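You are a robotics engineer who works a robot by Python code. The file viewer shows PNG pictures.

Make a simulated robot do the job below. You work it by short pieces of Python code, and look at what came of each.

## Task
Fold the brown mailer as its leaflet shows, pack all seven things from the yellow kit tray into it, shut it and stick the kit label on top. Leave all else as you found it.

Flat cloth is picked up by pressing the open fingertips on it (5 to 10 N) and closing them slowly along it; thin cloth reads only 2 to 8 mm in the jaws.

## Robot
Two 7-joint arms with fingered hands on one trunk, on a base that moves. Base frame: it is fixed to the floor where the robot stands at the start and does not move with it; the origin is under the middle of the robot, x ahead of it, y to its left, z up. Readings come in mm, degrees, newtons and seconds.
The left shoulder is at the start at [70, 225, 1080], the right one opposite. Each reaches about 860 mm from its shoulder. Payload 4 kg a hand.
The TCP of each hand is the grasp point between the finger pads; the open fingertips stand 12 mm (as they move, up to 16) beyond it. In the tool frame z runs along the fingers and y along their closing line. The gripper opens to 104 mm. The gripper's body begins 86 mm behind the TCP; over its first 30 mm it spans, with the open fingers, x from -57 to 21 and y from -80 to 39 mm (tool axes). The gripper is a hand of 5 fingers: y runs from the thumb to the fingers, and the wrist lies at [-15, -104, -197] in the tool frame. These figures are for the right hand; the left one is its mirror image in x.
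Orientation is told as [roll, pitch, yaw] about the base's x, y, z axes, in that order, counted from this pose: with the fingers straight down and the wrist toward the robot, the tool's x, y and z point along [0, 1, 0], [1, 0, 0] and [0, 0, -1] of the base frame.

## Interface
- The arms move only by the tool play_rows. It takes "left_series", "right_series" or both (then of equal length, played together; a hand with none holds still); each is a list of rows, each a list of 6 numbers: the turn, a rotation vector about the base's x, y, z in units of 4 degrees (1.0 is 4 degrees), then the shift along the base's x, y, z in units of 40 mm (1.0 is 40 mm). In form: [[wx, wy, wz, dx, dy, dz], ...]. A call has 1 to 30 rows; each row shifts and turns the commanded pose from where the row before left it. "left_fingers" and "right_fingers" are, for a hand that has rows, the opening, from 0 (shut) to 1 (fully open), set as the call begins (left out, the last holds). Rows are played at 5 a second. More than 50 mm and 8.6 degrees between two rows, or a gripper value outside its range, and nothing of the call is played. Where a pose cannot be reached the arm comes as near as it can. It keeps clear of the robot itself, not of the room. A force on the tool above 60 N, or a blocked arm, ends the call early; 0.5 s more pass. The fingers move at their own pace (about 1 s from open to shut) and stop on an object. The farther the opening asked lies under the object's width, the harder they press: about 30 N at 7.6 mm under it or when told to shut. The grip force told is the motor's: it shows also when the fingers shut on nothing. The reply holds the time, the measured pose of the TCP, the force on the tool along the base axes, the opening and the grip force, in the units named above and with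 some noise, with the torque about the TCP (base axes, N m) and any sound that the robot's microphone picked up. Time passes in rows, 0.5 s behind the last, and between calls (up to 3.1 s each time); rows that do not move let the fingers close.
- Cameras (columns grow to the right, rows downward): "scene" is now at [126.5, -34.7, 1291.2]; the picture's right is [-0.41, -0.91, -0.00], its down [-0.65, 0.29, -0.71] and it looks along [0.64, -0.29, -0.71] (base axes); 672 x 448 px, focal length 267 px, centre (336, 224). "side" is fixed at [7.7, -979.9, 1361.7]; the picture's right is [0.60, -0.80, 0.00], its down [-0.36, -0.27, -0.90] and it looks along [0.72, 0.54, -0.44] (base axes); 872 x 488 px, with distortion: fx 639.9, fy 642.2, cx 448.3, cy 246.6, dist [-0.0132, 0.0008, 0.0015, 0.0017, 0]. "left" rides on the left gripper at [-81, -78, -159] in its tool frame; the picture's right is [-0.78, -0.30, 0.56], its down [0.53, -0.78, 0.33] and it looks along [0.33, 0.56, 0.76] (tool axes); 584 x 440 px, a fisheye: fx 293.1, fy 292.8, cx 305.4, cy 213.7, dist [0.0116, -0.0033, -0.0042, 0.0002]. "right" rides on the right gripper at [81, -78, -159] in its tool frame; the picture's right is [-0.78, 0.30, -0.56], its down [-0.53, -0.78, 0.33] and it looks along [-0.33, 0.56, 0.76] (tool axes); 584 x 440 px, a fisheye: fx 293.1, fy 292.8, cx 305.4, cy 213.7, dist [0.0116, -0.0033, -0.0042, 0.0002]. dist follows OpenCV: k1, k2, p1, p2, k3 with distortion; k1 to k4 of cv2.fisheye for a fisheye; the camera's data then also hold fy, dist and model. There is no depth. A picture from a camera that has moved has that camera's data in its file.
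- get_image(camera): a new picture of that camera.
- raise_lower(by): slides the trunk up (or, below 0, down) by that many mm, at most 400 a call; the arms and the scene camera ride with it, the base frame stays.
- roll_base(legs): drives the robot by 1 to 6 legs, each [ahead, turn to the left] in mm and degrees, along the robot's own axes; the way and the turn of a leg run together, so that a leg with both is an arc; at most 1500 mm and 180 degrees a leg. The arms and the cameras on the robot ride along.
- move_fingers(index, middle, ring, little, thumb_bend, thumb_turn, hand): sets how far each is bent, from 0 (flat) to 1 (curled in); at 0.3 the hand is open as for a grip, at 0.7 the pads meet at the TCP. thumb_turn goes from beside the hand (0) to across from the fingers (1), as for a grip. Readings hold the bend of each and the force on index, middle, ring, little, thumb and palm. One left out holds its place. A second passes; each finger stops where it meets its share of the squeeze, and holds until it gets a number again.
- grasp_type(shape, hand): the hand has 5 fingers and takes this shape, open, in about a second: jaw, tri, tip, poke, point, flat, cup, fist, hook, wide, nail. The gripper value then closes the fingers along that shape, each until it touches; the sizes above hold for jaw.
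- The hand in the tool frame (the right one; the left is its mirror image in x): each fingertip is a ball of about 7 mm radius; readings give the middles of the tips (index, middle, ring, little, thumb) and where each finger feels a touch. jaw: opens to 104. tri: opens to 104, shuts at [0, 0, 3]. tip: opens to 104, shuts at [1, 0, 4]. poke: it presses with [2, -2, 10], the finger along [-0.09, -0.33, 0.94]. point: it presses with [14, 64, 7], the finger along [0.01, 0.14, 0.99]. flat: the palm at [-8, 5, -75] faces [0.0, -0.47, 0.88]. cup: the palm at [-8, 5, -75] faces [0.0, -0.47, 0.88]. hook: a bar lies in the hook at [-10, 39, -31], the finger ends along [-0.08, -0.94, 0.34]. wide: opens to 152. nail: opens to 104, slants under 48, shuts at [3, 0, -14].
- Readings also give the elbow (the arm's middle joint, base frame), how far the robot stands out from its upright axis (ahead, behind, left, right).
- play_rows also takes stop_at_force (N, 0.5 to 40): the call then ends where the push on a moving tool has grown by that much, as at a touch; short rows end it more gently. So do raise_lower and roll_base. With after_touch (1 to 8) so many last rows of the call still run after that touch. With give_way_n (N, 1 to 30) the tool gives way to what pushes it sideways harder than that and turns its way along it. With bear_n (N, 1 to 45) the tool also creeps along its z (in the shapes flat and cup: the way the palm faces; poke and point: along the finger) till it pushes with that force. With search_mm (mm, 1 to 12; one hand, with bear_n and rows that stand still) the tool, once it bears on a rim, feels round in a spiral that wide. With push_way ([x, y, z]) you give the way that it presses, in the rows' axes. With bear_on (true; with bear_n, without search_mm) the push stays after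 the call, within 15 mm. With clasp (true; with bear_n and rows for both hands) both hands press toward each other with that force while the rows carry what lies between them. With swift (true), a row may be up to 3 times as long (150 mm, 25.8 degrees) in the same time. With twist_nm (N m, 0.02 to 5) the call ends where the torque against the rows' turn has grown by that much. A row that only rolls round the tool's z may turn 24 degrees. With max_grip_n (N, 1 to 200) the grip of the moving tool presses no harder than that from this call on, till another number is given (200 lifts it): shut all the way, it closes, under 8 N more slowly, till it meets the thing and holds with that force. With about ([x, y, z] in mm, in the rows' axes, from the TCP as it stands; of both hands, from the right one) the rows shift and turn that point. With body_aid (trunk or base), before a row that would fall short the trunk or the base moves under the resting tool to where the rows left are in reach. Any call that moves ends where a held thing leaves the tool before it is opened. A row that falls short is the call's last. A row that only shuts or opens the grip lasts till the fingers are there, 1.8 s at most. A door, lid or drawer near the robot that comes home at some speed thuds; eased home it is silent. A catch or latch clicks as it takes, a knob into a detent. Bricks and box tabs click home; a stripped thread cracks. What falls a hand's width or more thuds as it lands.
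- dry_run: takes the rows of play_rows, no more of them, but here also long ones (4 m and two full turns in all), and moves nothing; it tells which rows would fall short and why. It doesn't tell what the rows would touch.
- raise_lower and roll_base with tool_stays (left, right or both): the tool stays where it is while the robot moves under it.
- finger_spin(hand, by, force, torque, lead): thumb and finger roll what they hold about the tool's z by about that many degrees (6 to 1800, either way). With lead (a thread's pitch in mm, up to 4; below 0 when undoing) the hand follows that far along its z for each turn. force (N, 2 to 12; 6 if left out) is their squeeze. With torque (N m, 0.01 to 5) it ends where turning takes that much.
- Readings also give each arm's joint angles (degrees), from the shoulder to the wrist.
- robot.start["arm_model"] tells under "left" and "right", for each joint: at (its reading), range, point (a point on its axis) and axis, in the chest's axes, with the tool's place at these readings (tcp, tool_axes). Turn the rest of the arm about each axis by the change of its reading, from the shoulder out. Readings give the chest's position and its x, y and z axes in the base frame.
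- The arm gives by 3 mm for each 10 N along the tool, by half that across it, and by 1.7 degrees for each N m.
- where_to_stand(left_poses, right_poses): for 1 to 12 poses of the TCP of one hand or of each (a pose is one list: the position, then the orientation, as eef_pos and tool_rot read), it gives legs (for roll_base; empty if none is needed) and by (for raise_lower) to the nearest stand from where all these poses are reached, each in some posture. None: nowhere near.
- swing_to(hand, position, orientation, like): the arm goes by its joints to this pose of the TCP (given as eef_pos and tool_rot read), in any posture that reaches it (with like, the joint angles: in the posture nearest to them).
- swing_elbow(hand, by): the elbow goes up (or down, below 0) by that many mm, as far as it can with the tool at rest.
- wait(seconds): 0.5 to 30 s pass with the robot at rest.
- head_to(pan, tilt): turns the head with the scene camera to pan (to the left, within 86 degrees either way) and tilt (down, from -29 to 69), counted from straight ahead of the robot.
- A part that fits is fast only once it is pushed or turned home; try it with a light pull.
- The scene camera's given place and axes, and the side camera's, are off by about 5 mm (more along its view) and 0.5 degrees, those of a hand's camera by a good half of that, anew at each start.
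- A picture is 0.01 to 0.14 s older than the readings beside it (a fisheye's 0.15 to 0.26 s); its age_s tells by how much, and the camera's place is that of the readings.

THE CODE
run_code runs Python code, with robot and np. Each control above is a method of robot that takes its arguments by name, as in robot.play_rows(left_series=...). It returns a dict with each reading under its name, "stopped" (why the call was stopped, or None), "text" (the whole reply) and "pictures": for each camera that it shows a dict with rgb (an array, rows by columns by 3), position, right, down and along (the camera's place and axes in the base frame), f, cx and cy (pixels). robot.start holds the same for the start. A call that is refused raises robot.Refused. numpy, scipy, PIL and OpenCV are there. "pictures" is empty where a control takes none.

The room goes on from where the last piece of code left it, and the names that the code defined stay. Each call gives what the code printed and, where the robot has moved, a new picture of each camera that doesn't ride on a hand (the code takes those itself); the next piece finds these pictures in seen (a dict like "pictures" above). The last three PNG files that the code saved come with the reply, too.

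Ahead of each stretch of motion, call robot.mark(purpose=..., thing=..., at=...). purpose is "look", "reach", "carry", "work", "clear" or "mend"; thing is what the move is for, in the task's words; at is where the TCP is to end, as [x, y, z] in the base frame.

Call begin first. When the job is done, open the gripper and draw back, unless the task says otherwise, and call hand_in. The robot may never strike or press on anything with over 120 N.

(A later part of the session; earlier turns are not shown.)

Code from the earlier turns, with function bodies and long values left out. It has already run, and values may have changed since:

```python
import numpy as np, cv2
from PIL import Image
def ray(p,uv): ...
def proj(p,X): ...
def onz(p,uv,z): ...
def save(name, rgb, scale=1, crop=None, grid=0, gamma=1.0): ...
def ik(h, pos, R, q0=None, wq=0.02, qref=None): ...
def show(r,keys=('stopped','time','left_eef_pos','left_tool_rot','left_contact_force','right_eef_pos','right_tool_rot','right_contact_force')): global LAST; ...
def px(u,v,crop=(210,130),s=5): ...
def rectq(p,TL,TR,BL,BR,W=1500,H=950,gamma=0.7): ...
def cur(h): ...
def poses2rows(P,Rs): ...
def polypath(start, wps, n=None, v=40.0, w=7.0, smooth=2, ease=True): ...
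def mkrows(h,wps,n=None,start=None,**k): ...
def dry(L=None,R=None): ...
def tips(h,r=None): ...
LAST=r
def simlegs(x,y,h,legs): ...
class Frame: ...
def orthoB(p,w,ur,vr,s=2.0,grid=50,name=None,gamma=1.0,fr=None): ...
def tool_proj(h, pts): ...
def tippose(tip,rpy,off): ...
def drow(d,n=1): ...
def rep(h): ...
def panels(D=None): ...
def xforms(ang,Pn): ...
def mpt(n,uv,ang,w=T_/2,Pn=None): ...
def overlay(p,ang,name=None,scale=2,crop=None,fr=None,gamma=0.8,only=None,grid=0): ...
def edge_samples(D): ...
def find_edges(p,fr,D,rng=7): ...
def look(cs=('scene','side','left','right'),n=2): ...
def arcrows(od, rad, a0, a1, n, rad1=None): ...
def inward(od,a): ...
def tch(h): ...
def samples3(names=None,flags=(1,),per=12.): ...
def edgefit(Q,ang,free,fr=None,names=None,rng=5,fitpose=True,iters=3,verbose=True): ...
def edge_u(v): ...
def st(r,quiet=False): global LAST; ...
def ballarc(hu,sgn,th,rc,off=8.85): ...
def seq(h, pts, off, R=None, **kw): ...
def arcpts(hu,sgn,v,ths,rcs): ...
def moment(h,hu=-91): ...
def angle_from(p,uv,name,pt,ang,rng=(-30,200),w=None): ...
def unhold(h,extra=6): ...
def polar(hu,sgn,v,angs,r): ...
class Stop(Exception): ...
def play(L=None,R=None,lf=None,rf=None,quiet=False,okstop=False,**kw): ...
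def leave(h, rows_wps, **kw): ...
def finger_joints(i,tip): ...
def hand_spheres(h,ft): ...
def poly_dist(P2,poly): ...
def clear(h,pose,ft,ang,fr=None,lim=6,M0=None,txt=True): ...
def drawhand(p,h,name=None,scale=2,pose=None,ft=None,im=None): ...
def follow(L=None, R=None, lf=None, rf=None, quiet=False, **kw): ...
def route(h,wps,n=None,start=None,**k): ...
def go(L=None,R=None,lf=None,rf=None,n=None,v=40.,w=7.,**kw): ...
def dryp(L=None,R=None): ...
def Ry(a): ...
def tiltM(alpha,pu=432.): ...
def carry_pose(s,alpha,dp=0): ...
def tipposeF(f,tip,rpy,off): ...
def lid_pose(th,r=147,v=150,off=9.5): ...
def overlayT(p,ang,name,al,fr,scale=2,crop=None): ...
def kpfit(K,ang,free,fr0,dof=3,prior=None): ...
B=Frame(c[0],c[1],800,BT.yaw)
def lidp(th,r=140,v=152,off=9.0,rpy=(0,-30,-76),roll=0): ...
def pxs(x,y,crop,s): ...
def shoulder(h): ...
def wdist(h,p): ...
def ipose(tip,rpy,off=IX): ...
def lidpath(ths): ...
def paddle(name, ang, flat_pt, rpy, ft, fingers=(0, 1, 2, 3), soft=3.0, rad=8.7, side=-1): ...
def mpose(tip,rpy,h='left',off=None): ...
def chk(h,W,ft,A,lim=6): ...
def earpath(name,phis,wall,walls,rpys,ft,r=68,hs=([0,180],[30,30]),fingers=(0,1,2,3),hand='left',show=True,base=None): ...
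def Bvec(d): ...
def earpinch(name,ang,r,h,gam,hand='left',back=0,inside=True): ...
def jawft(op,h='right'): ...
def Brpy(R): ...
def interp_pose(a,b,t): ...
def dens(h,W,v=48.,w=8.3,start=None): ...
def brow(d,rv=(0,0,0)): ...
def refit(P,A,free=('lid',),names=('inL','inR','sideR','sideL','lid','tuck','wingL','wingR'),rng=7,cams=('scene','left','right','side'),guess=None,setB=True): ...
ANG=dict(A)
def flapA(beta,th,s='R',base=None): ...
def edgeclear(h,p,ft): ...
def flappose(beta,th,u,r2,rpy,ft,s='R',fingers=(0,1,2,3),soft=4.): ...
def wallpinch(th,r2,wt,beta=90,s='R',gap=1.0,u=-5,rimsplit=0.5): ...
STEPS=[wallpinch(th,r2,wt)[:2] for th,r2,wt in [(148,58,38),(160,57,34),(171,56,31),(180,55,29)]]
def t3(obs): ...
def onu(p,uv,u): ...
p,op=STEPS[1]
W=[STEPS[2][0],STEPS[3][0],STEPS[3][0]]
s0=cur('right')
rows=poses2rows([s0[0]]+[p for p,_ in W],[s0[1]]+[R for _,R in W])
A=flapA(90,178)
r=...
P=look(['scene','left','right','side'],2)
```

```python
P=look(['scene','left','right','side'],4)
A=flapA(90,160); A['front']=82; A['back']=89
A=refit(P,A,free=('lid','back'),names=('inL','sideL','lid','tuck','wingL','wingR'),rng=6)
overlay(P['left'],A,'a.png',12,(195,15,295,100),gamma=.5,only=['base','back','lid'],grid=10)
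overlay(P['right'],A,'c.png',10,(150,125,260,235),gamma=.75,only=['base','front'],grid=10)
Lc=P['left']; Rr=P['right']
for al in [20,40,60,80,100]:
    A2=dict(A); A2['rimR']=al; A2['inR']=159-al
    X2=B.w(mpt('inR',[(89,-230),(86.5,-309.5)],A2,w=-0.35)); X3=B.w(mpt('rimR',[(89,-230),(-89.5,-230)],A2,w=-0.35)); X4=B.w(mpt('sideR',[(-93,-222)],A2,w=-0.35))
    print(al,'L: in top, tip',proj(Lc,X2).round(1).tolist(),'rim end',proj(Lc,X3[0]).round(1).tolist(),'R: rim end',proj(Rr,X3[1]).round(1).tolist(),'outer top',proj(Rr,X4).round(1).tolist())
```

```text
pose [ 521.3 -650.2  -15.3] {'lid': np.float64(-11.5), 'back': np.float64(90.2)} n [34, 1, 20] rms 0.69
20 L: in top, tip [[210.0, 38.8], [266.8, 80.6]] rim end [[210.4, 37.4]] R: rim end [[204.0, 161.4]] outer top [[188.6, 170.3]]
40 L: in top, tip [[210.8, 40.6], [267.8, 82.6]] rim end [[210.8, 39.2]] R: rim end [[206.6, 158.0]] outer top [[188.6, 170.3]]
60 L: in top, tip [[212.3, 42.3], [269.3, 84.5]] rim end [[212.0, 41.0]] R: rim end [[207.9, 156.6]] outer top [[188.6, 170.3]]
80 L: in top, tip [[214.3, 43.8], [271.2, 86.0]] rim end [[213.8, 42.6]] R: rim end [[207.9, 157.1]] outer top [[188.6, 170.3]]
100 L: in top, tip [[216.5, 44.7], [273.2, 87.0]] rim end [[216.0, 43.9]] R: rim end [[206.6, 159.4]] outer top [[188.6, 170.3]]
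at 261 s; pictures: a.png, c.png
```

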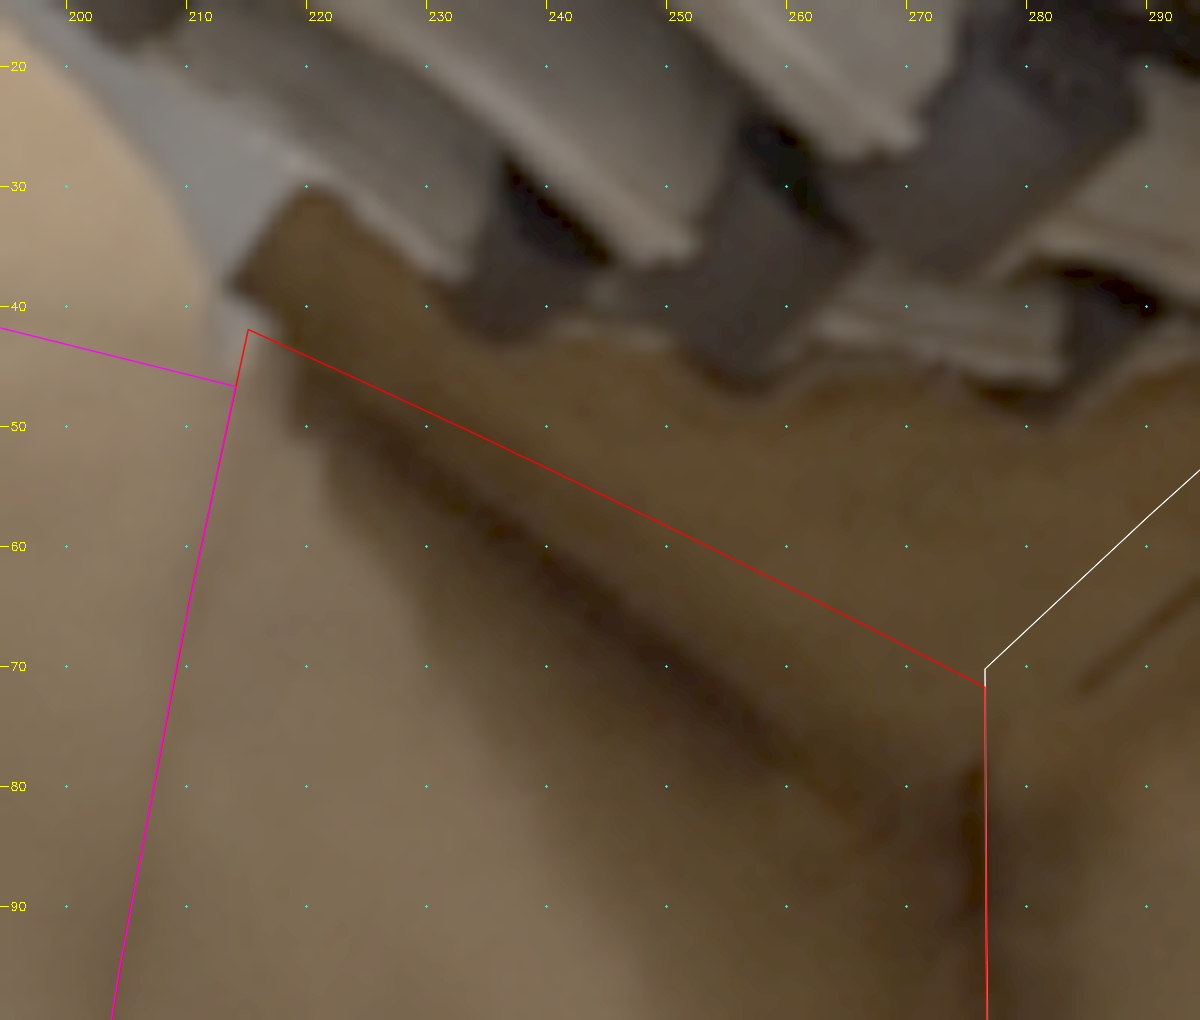

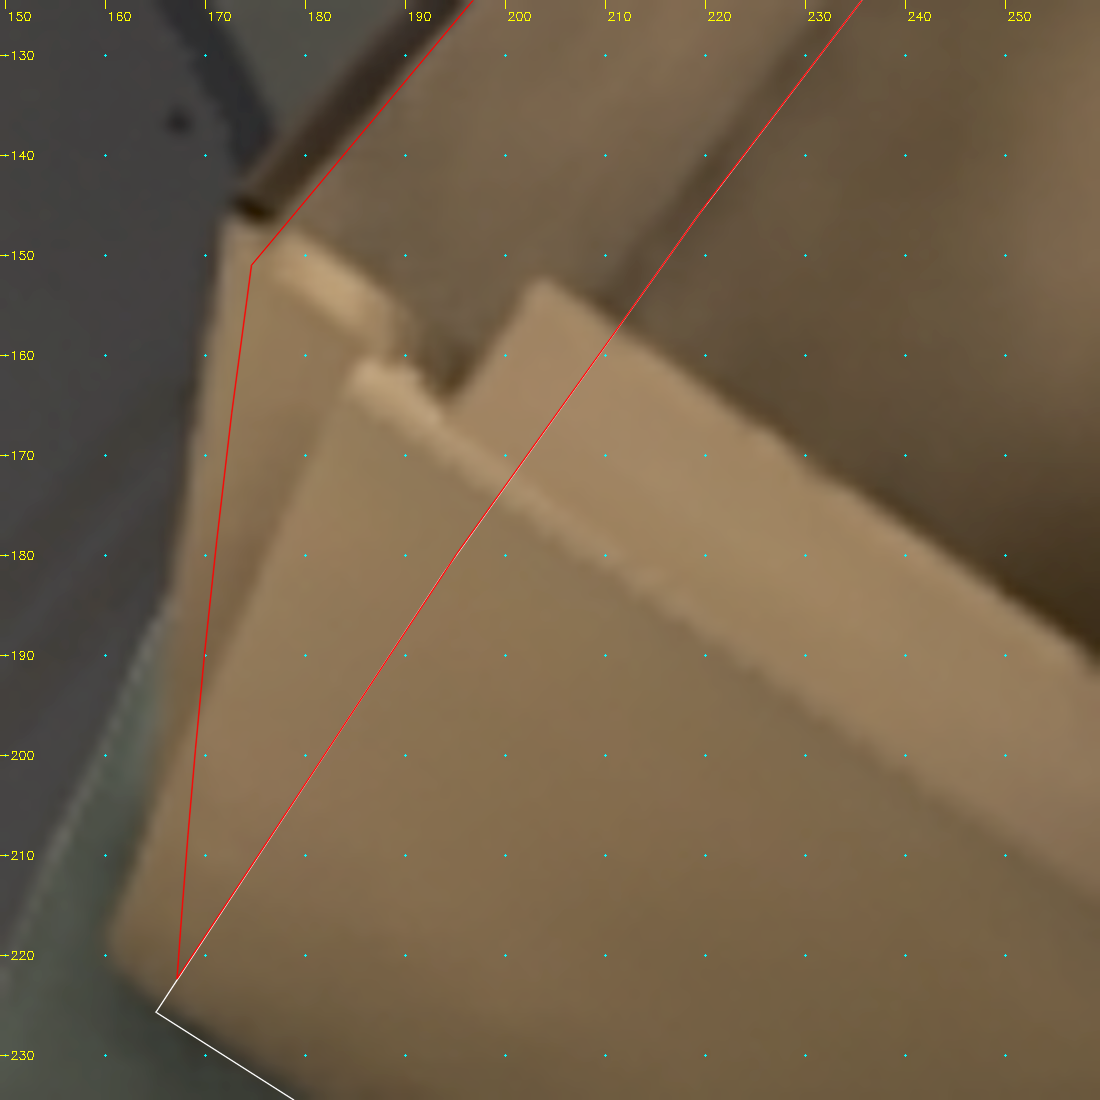

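```python
rows=[brow([0,0,-2.2],(-3.3,0,0))]*3+[brow([0,0,0])]*2
r=robot.play_rows(right_series=rows); st(r)
print(B.l(tips('right')).round(1).tolist(),LAST['right_grasp_force'],LAST['right_torque'],LAST.get('right_touch'))
```

```text
t 262.0
   L [29.0, 102.4, 21.0] [16.1, 0.0, -68.5] F [1.3, -2.8, 0.6] open 0.0 ff [13.7, 6.1, 4.3, 1.9, 23.4, 0.0]
   R [-6.5, -125.4, 34.8] [-1.0, 9.5, 89.9] F [-0.9, 0.8, 26.1] open 27.3 ff [18.9, 13.5, 1.9, 0.0, 28.2, 0.0]
[[-11.0, -106.2, 28.2], [3.8, -104.1, 29.7], [20.7, -105.9, 33.1], [35.9, -103.5, 44.0], [-6.9, -145.2, 36.6]] 30.1 [0.52, -0.23, 0.09] [[6.6, 17.5, 4.9], [-12.3, 19.3, 8.8], [-26.6, 14.7, 1.8], None, [0.1, -15.5, 0.5]]
at 262 s; pictures: scene, side
```

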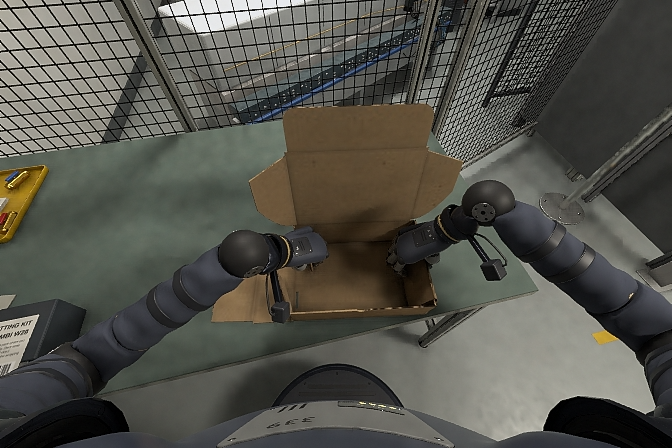

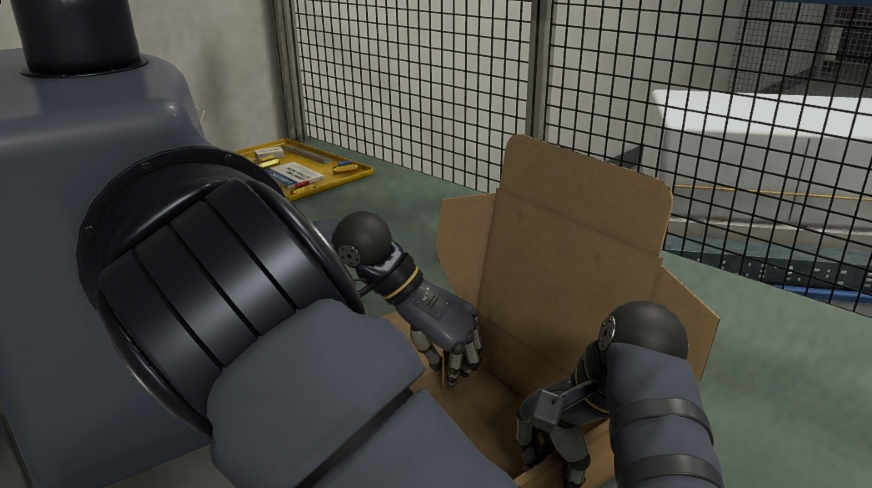

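```python
P=look(['scene','left','right','side'],4)
S,Lc,Rr,Sd=P['scene'],P['left'],P['right'],P['side']
for k in P: print(k,B.l(P[k]['position']).round(0))
def enh(name,rgb,scale,crop,grid=10):
    x0,y0,x1,y1=crop; im=rgb.astype(float); sub=im[y0:y1,x0:x1]; lo,hi=np.percentile(sub,1),np.percentile(sub,97)
    save(name,np.clip((im-lo)/(hi-lo)*255,0,255).astype(np.uint8),scale,crop,grid=grid,gamma=.8)
enh('a.png',Lc['rgb'],6,(200,0,400,110))
enh('b.png',S['rgb'],11,(365,215,460,325))
enh('c.png',Sd['rgb'],7,(480,380,640,488))
```

```text
scene [-248.   56.  578.]
left [-110.  134.  153.]
right [ -87. -174.  200.]
side [-407. -452.  561.]
at 262 s; pictures: a.png, b.png, c.png
```

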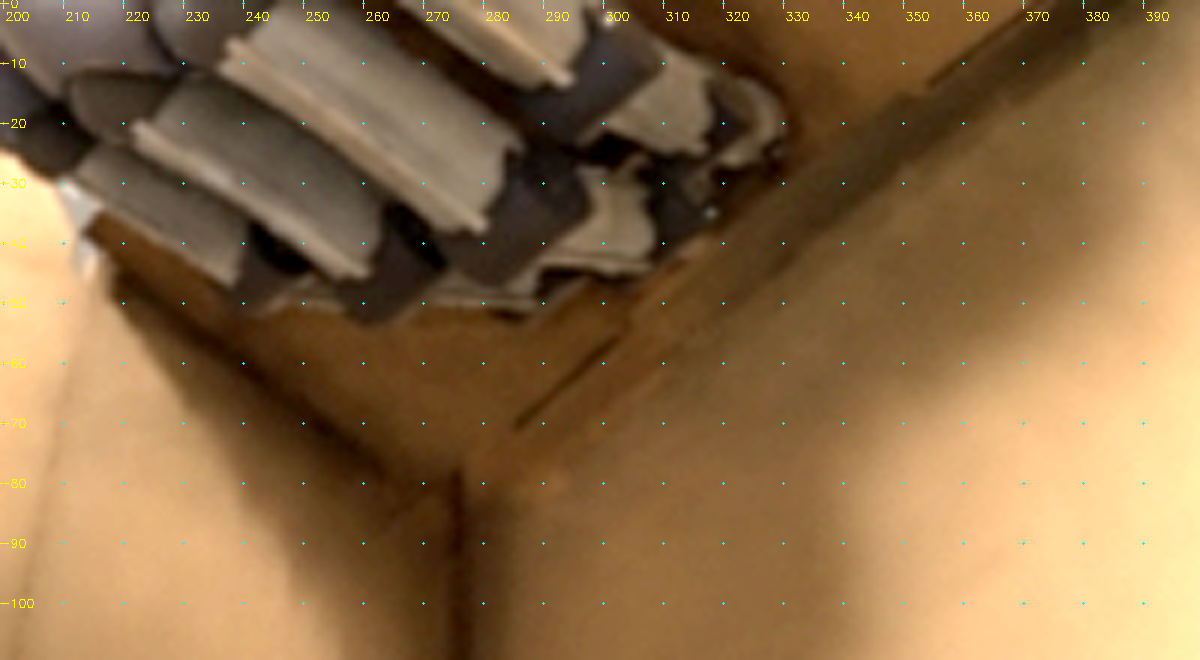

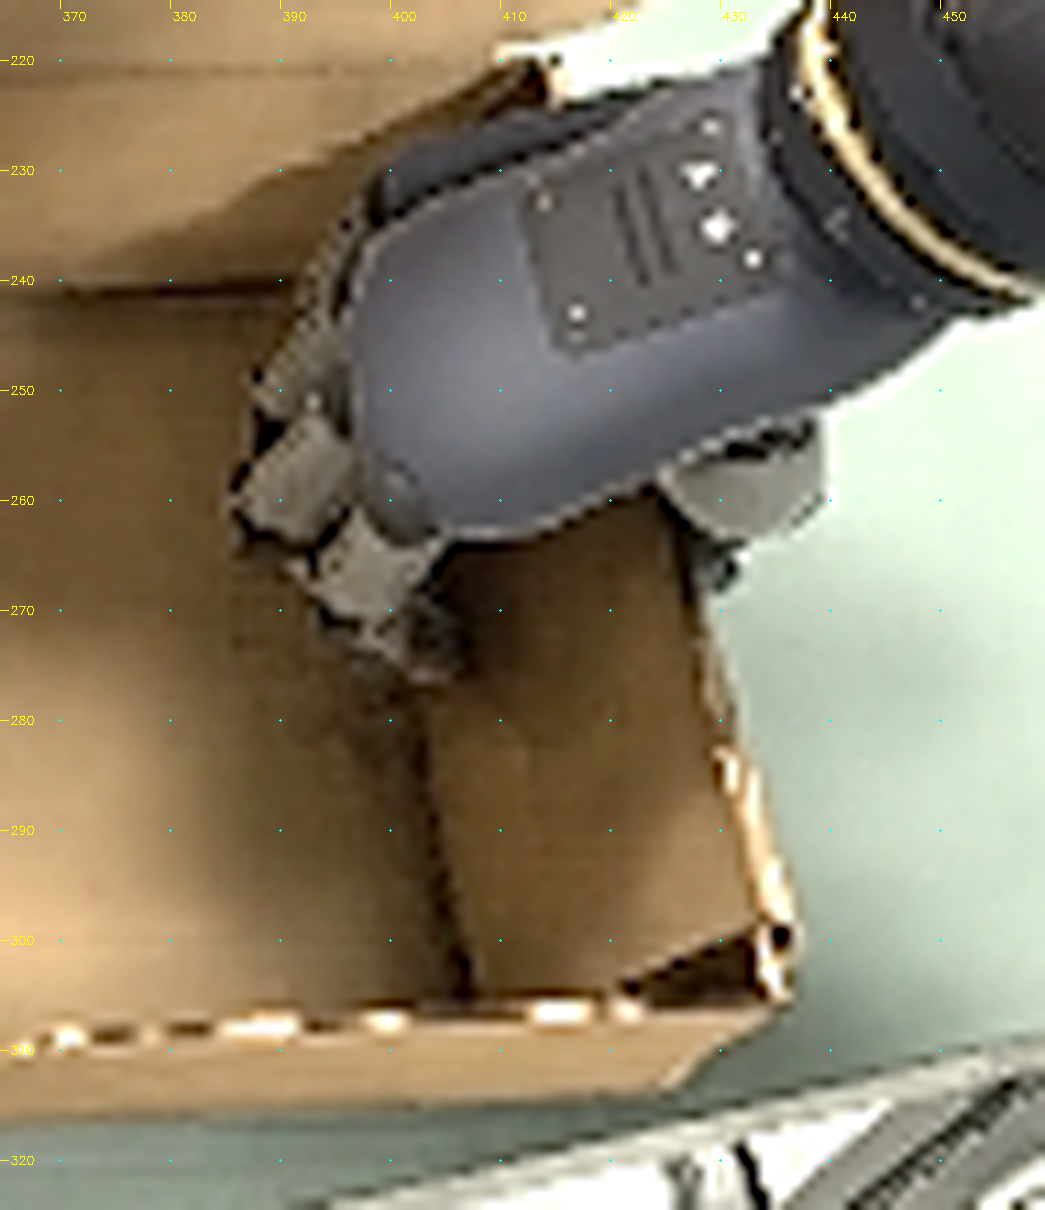

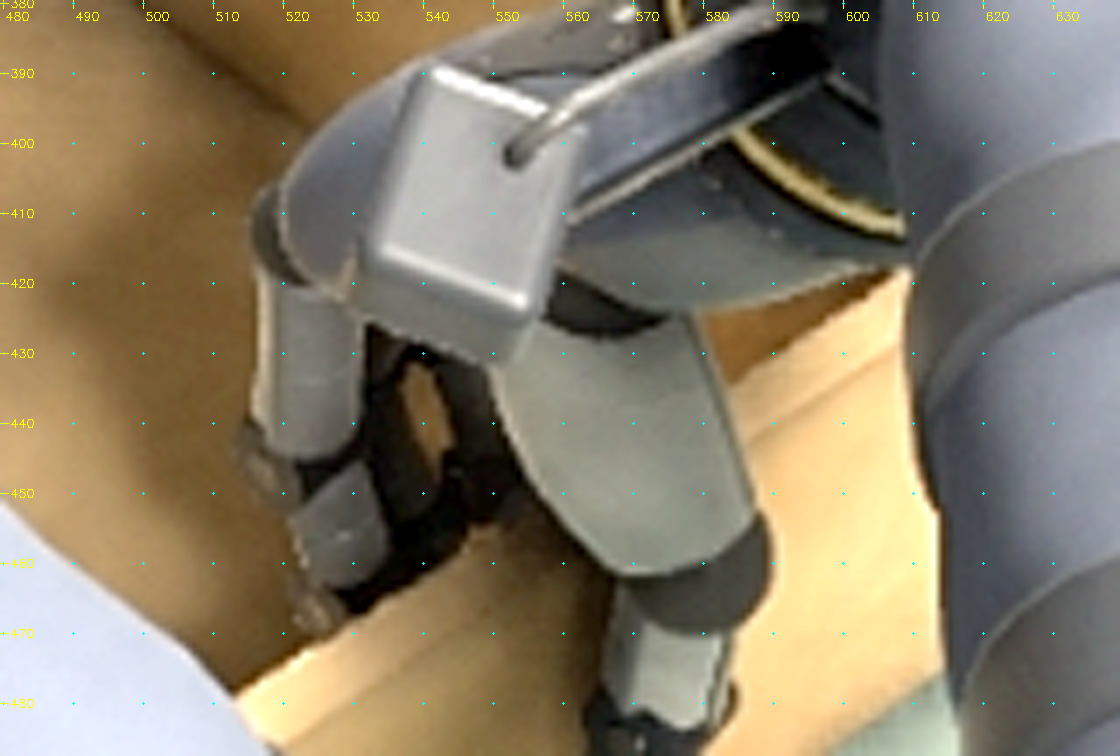

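```python
def line2(p,uv):
    o=B.l(p['position']); d=B.l(np.array(p['position'])+ray(p,uv)[0])-o; return o,d
def meet(obs):
    A_=[];b_=[]
    for p,uv in obs:
        o,d=line2(p,uv); n=np.array([-d[2],d[1]]); n/=np.linalg.norm(n); A_.append(n); b_.append(n@o[1:])
    x=np.linalg.lstsq(np.array(A_),np.array(b_),rcond=None)[0]
    us=[]
    for p,uv in obs:
        o,d=line2(p,uv); t=((x-o[1:])@d[1:])/(d[1:]@d[1:]); us.append(round(o[0]+t*d[0]))
    return x.round(1),(np.array(A_)@x-b_).round(1),us
print('bottom edge',meet([(Lc,(342,21.5)),(S,(403.2,280))]), meet([(Lc,(349,16)),(S,(404,284))]))
print('tab slit',meet([(Lc,(362,8)),(S,(405.5,293))]))
for q in [(345,31),(330,42),(360,20)]: print('shadow edge on base',B.l(onz(Lc,[q],802.7)[0]).round(1))
save('c.png',Rr['rgb'],10,(150,110,260,220),gamma=.75,grid=10)
print('side top',[line2(Sd,q)[1].round(3) for q in [(590,430.5),(590,439.5)]])
```

```text
bottom edge (array([-105.7,   11.7]), array([-0., -0.]), [-22, -22]) (array([-105.6,   11.8]), array([-0.,  0.]), [-31, -32])
tab slit (array([-105.1,   10.4]), array([0., 0.]), [-46, -52])
shadow edge on base [ -17.1 -103.4    2.7]
shadow edge on base [   2.8 -104.7    2.7]
shadow edge on base [ -36.  -102.7    2.7]
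side top [array([ 0.609,  0.444, -0.657]), array([ 0.603,  0.438, -0.667])]
at 262 s; pictures: c.png
```

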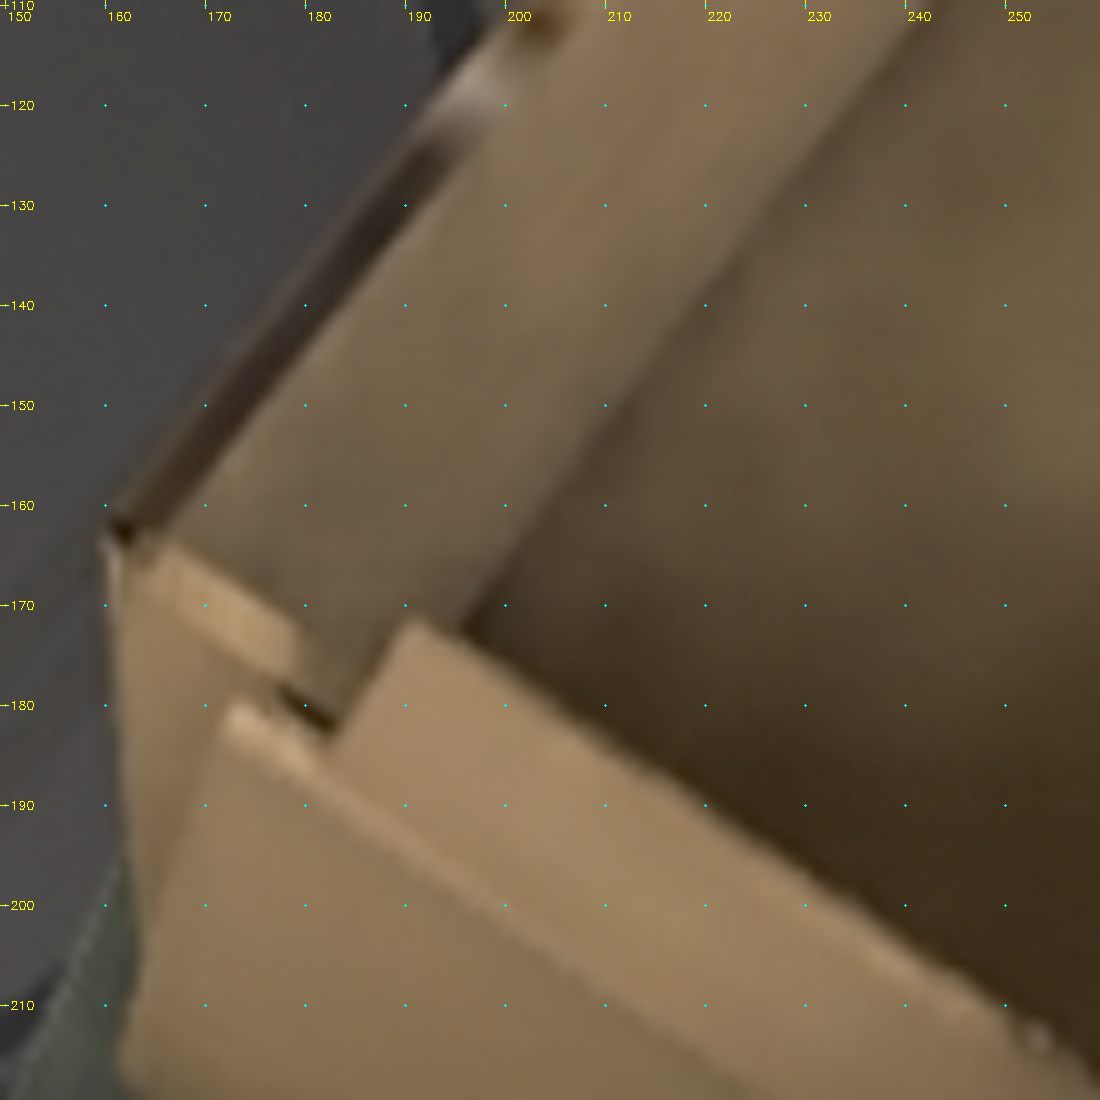

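```python
im=save(None,Lc['rgb'],8,(260,0,400,90),gamma=.5,grid=10)
T=tips('right'); uv=proj(Lc,T); d=np.linalg.norm(T-Lc['position'],axis=1)
for q,dd in zip(uv,d): cv2.circle(im,(int((q[0]-260+.5)*8),int((q[1]+.5)*8)),int(7.3/dd*293*8),(0,255,0),1)
for w,col in [(11.7,(255,0,0)),(17,(255,255,0))]:
    X=B.w(np.array([[u,-105.7-(w-11.7)*.25,w] for u in np.linspace(-86,86,12)])); q=(proj(Lc,X)-[260,0]+.5)*8
    cv2.polylines(im,[q.astype(np.int32)],False,col,1)
X=B.w(np.array([[90,v,2.7] for v in np.linspace(-110,0,12)])); q=(proj(Lc,X)-[260,0]+.5)*8; cv2.polylines(im,[q.astype(np.int32)],False,(0,255,255),1)
Image.fromarray(im).save('a.png')
overlay(Lc,dict(A,back=90),'b.png',2,only=['base','back','front','sideL','lid'])
```

```text
at 262 s; pictures: a.png, b.png
```

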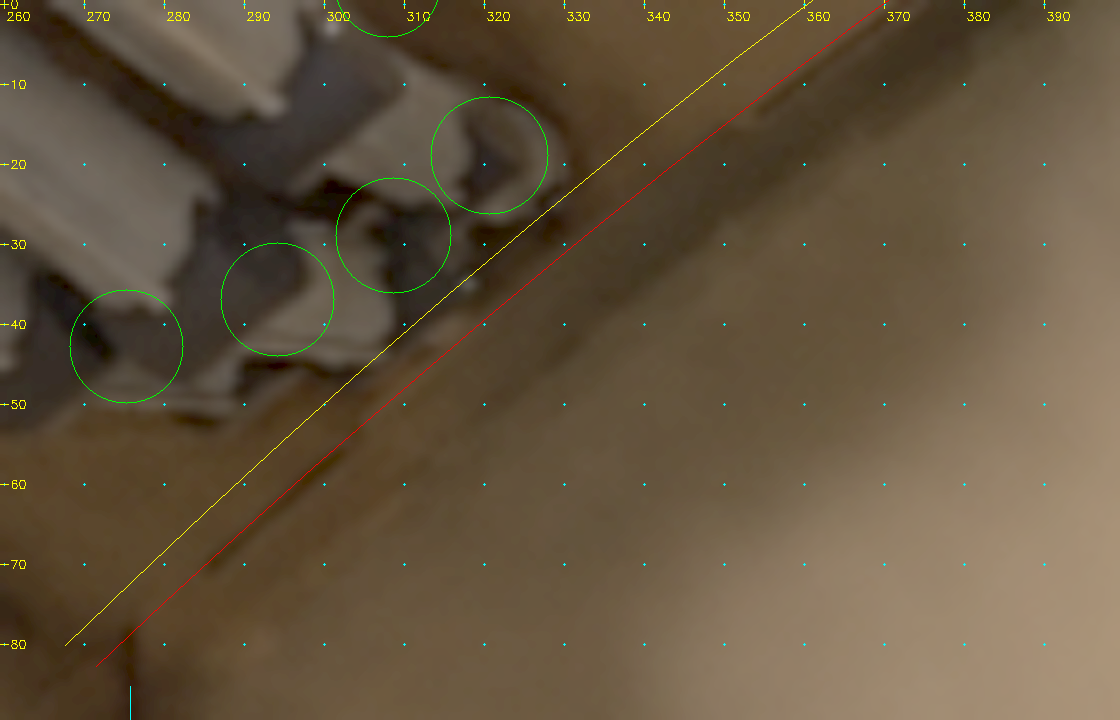

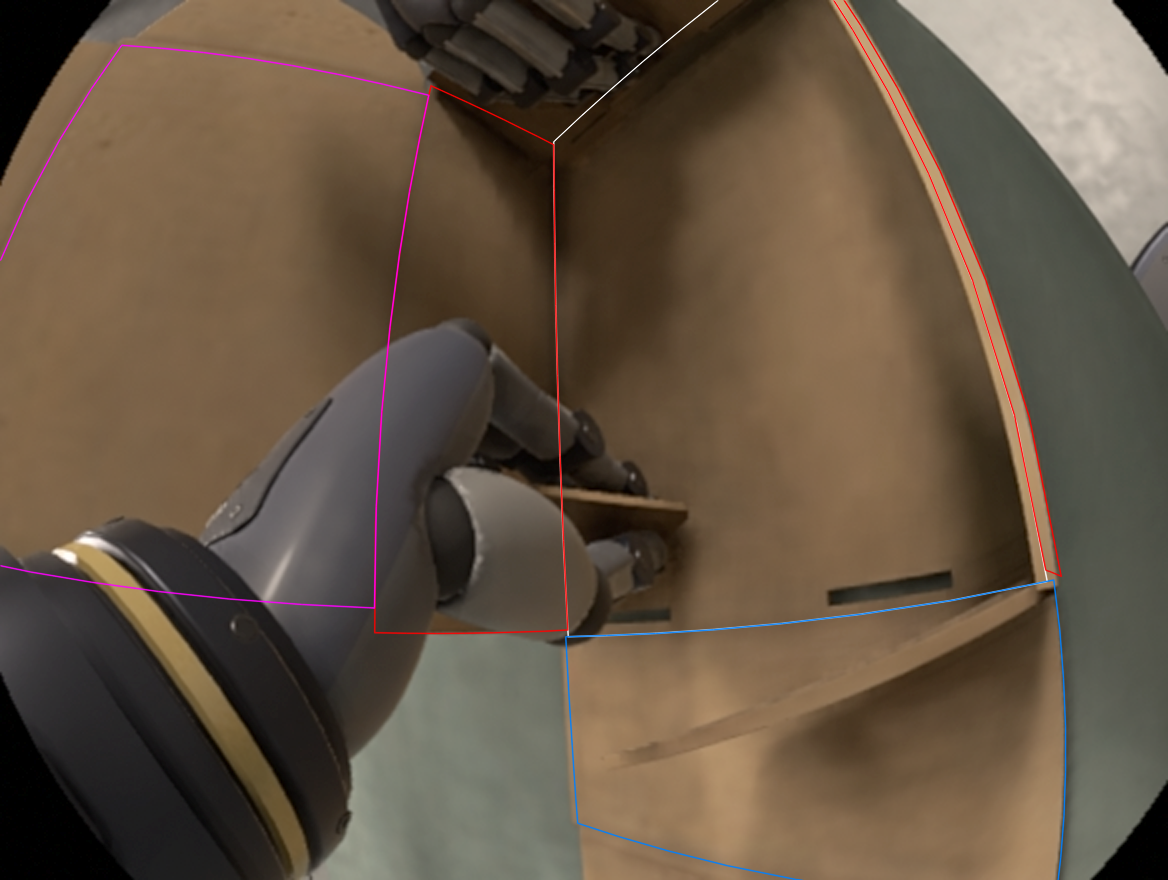

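```python
import inspect
P=look(n=3)
save('scene.png',P['scene']['rgb'],2)
save('side.png',P['side']['rgb'],2)
save('left.png',P['left']['rgb'],2,gamma=0.8)
r=st(LAST)
print(ANG)
print(r['text'])
```

```text
t 262.0
   L [29.0, 102.4, 21.0] [16.1, 0.0, -68.5] F [1.3, -2.8, 0.6] open 0.0 ff [13.7, 6.1, 4.3, 1.9, 23.4, 0.0]
   R [-6.5, -125.4, 34.8] [-1.0, 9.5, 89.9] F [-0.9, 0.8, 26.1] open 27.3 ff [18.9, 13.5, 1.9, 0.0, 28.2, 0.0]
{'front': 70, 'back': np.float64(92.24098482588349), 'lid': np.float64(-10.84314025475372), 'wingL': 29, 'wingR': 1.5, 'earFL': 74, 'earFR': 74, 'earBL': 122, 'earBR': 92}
time: 262.0
left_eef_pos: [576.3, -559.1, 821.0]
left_tool_rot: [16.1, 0.0, -83.8]
left_contact_force: [0.5, -3.0, 0.6]
left_mean force: [-0.25, -2.47, 0.38]
left_torque: [0.04, 0.02, -0.22]
left_opening: 0.0
left_grasp_force: 26.3
left_shape: jaw
left_bend: [0.7, 0.71, 0.71, 0.72, 0.68, 1.0]
left_finger forces: [13.7, 6.1, 4.3, 1.9, 23.4, 0.0]
left_fingertips: [[-5.9, 4.7, 3.7], [11.1, 4.8, 2.4], [26.4, 2.8, -0.6], [42.1, 2.1, -13.7], [-1.3, -7.5, 2.2]]
left_touch: [[-7.0, -0.3, 3.8], [9.5, -1.2, 1.8], [27.4, -1.8, -0.3], [41.4, -1.2, -13.2], [-0.4, -3.6, 2.1]]
left_joint angles: [17.7, 33.3, -47.6, 127.5, 27.2, -71.6, -9.6]
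left_elbow: [461.1, -168.9, 923.5]
right_eef_pos: [481.9, -769.4, 834.8]
right_tool_rot: [-1.0, 9.5, 74.6]
right_contact_force: [-0.7, 1.0, 26.1]
right_mean force: [-0.01, 0.99, 24.44]
right_torque: [0.52, -0.23, 0.09]
right_opening: 27.3
right_grasp_force: 30.1
right_shape: jaw
right_bend: [0.61, 0.6, 0.62, 0.62, 0.59, 1.0]
right_finger forces: [18.9, 13.5, 1.9, 0.0, 28.2, 0.0]
right_fingertips: [[4.6, 20.0, 3.3], [-10.3, 21.8, 1.7], [-27.2, 19.5, -1.1], [-42.6, 20.1, -12.0], [0.4, -19.9, 1.5]]
right_touch: [[6.6, 17.5, 4.9], [-12.3, 19.3, 8.8], [-26.6, 14.7, 1.8], -, [0.1, -15.5, 0.5]]
right_joint angles: [25.5, 47.5, -39.5, 120.1, 72.1, -82.2, -42.9]
right_elbow: [205.1, -985.8, 988.3]
right joints allow a turn about the tool's z of: [160.0, -180.0]
trunk travel left (down, up): [-684.0, 256.0]
robot x, y, heading: [176.5, -491.5, -18.2]
stands out: [453.0, 270.0, 471.0, 539.0]
chest position: [175.4, -489.3, 1189.6]
chest axes: [[0.9486, -0.3164, 0.0018], [0.3164, 0.9486, -0.0003], [-0.0016, 0.0009, 1.0]]
head pan, tilt: [0.1, 55.9]
at 262 s; pictures: scene.png, side.png, left.png
```

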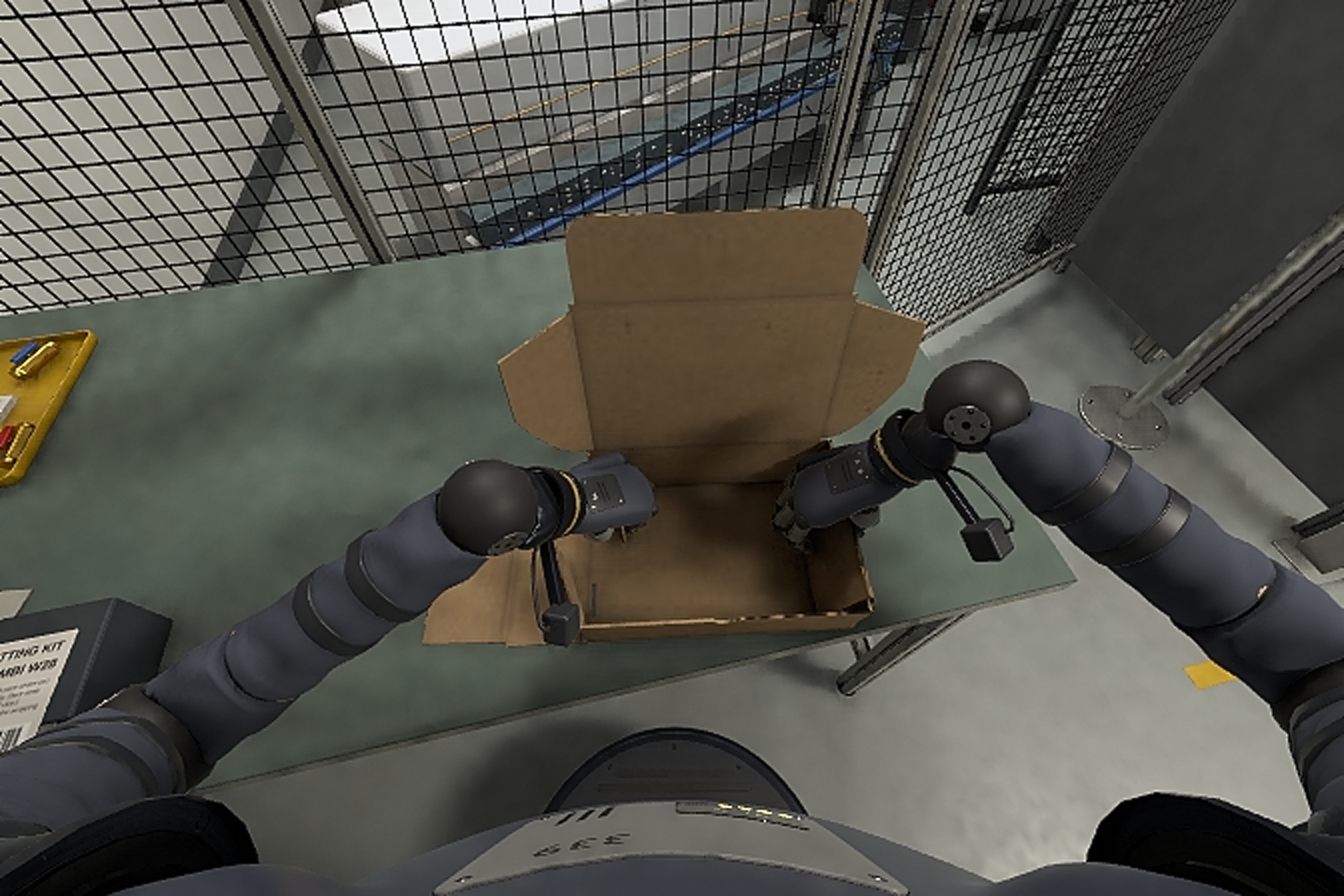

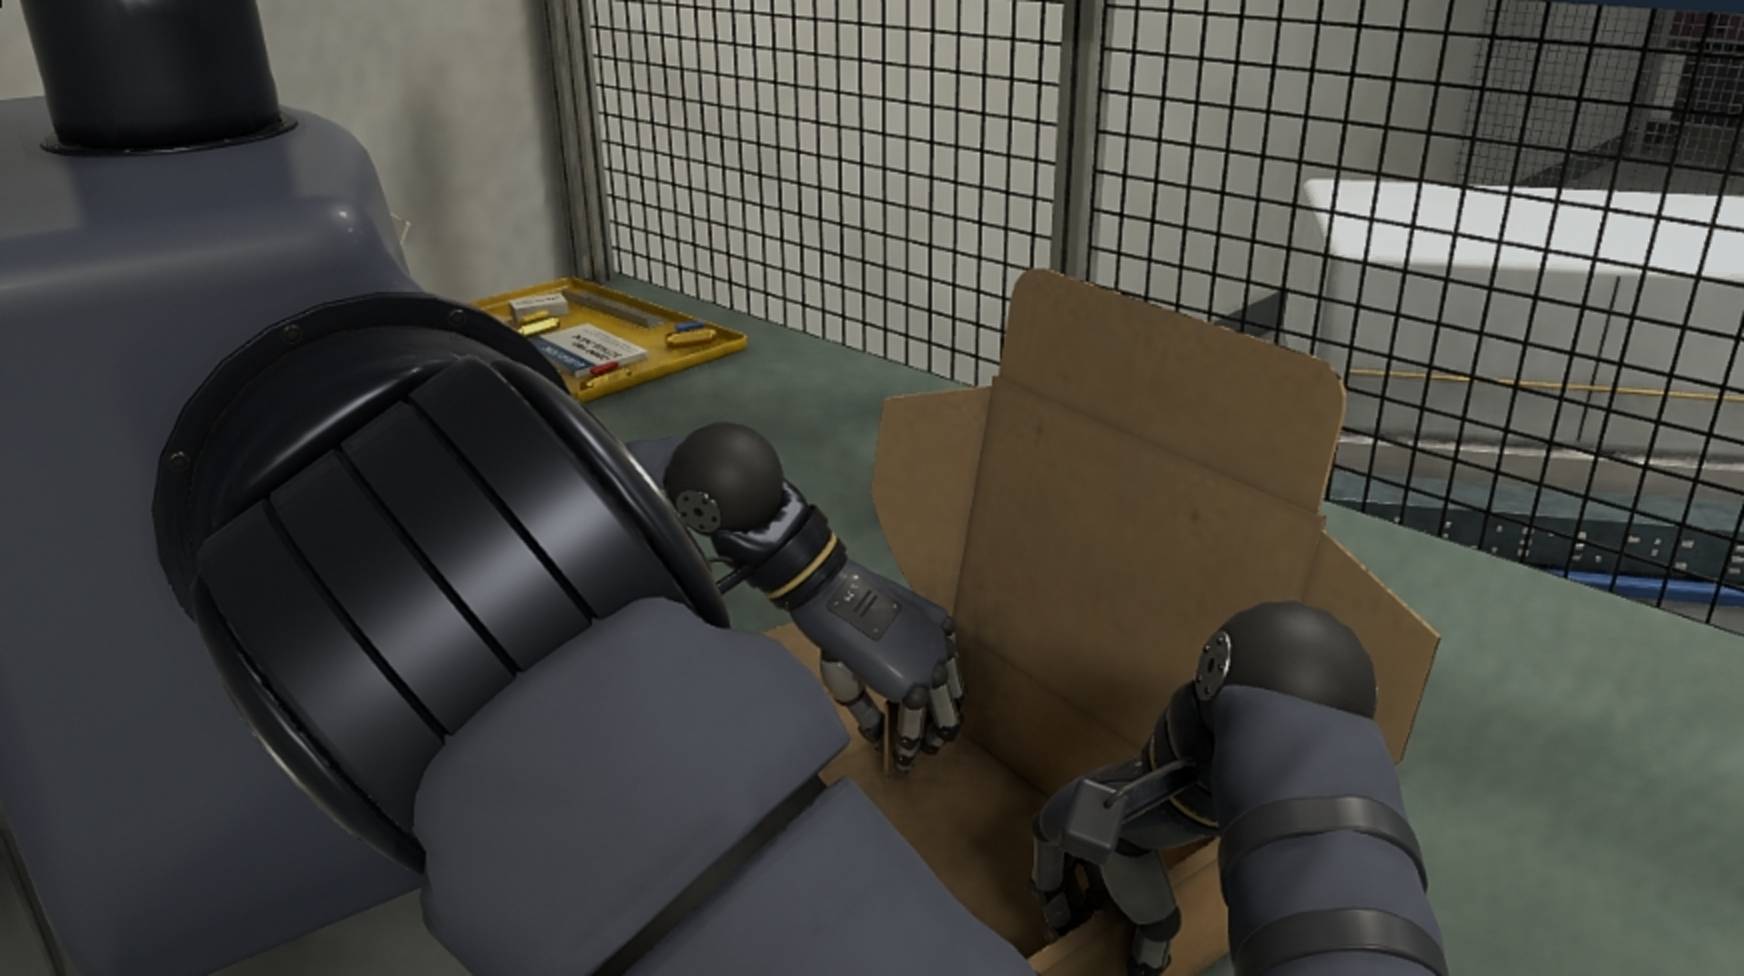

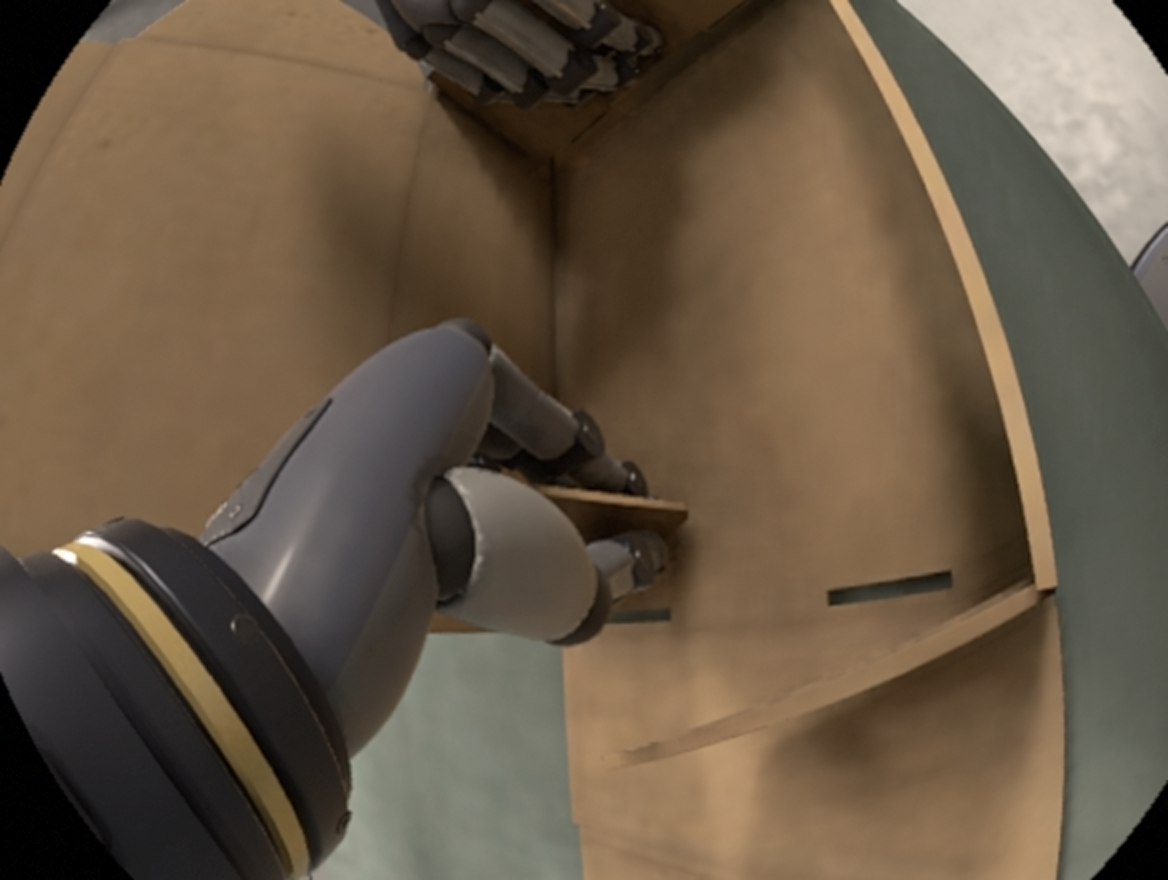

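```python
P=look(n=6)
save('right.png',P['right']['rgb'],2,gamma=0.7)
save('scene.png',P['scene']['rgb'],8,crop=(370,200,460,325),gamma=0.7)
save('left.png',P['left']['rgb'],5,crop=(190,0,420,130),gamma=0.55)
```

```text
at 262 s; pictures: right.png, scene.png, left.png
```

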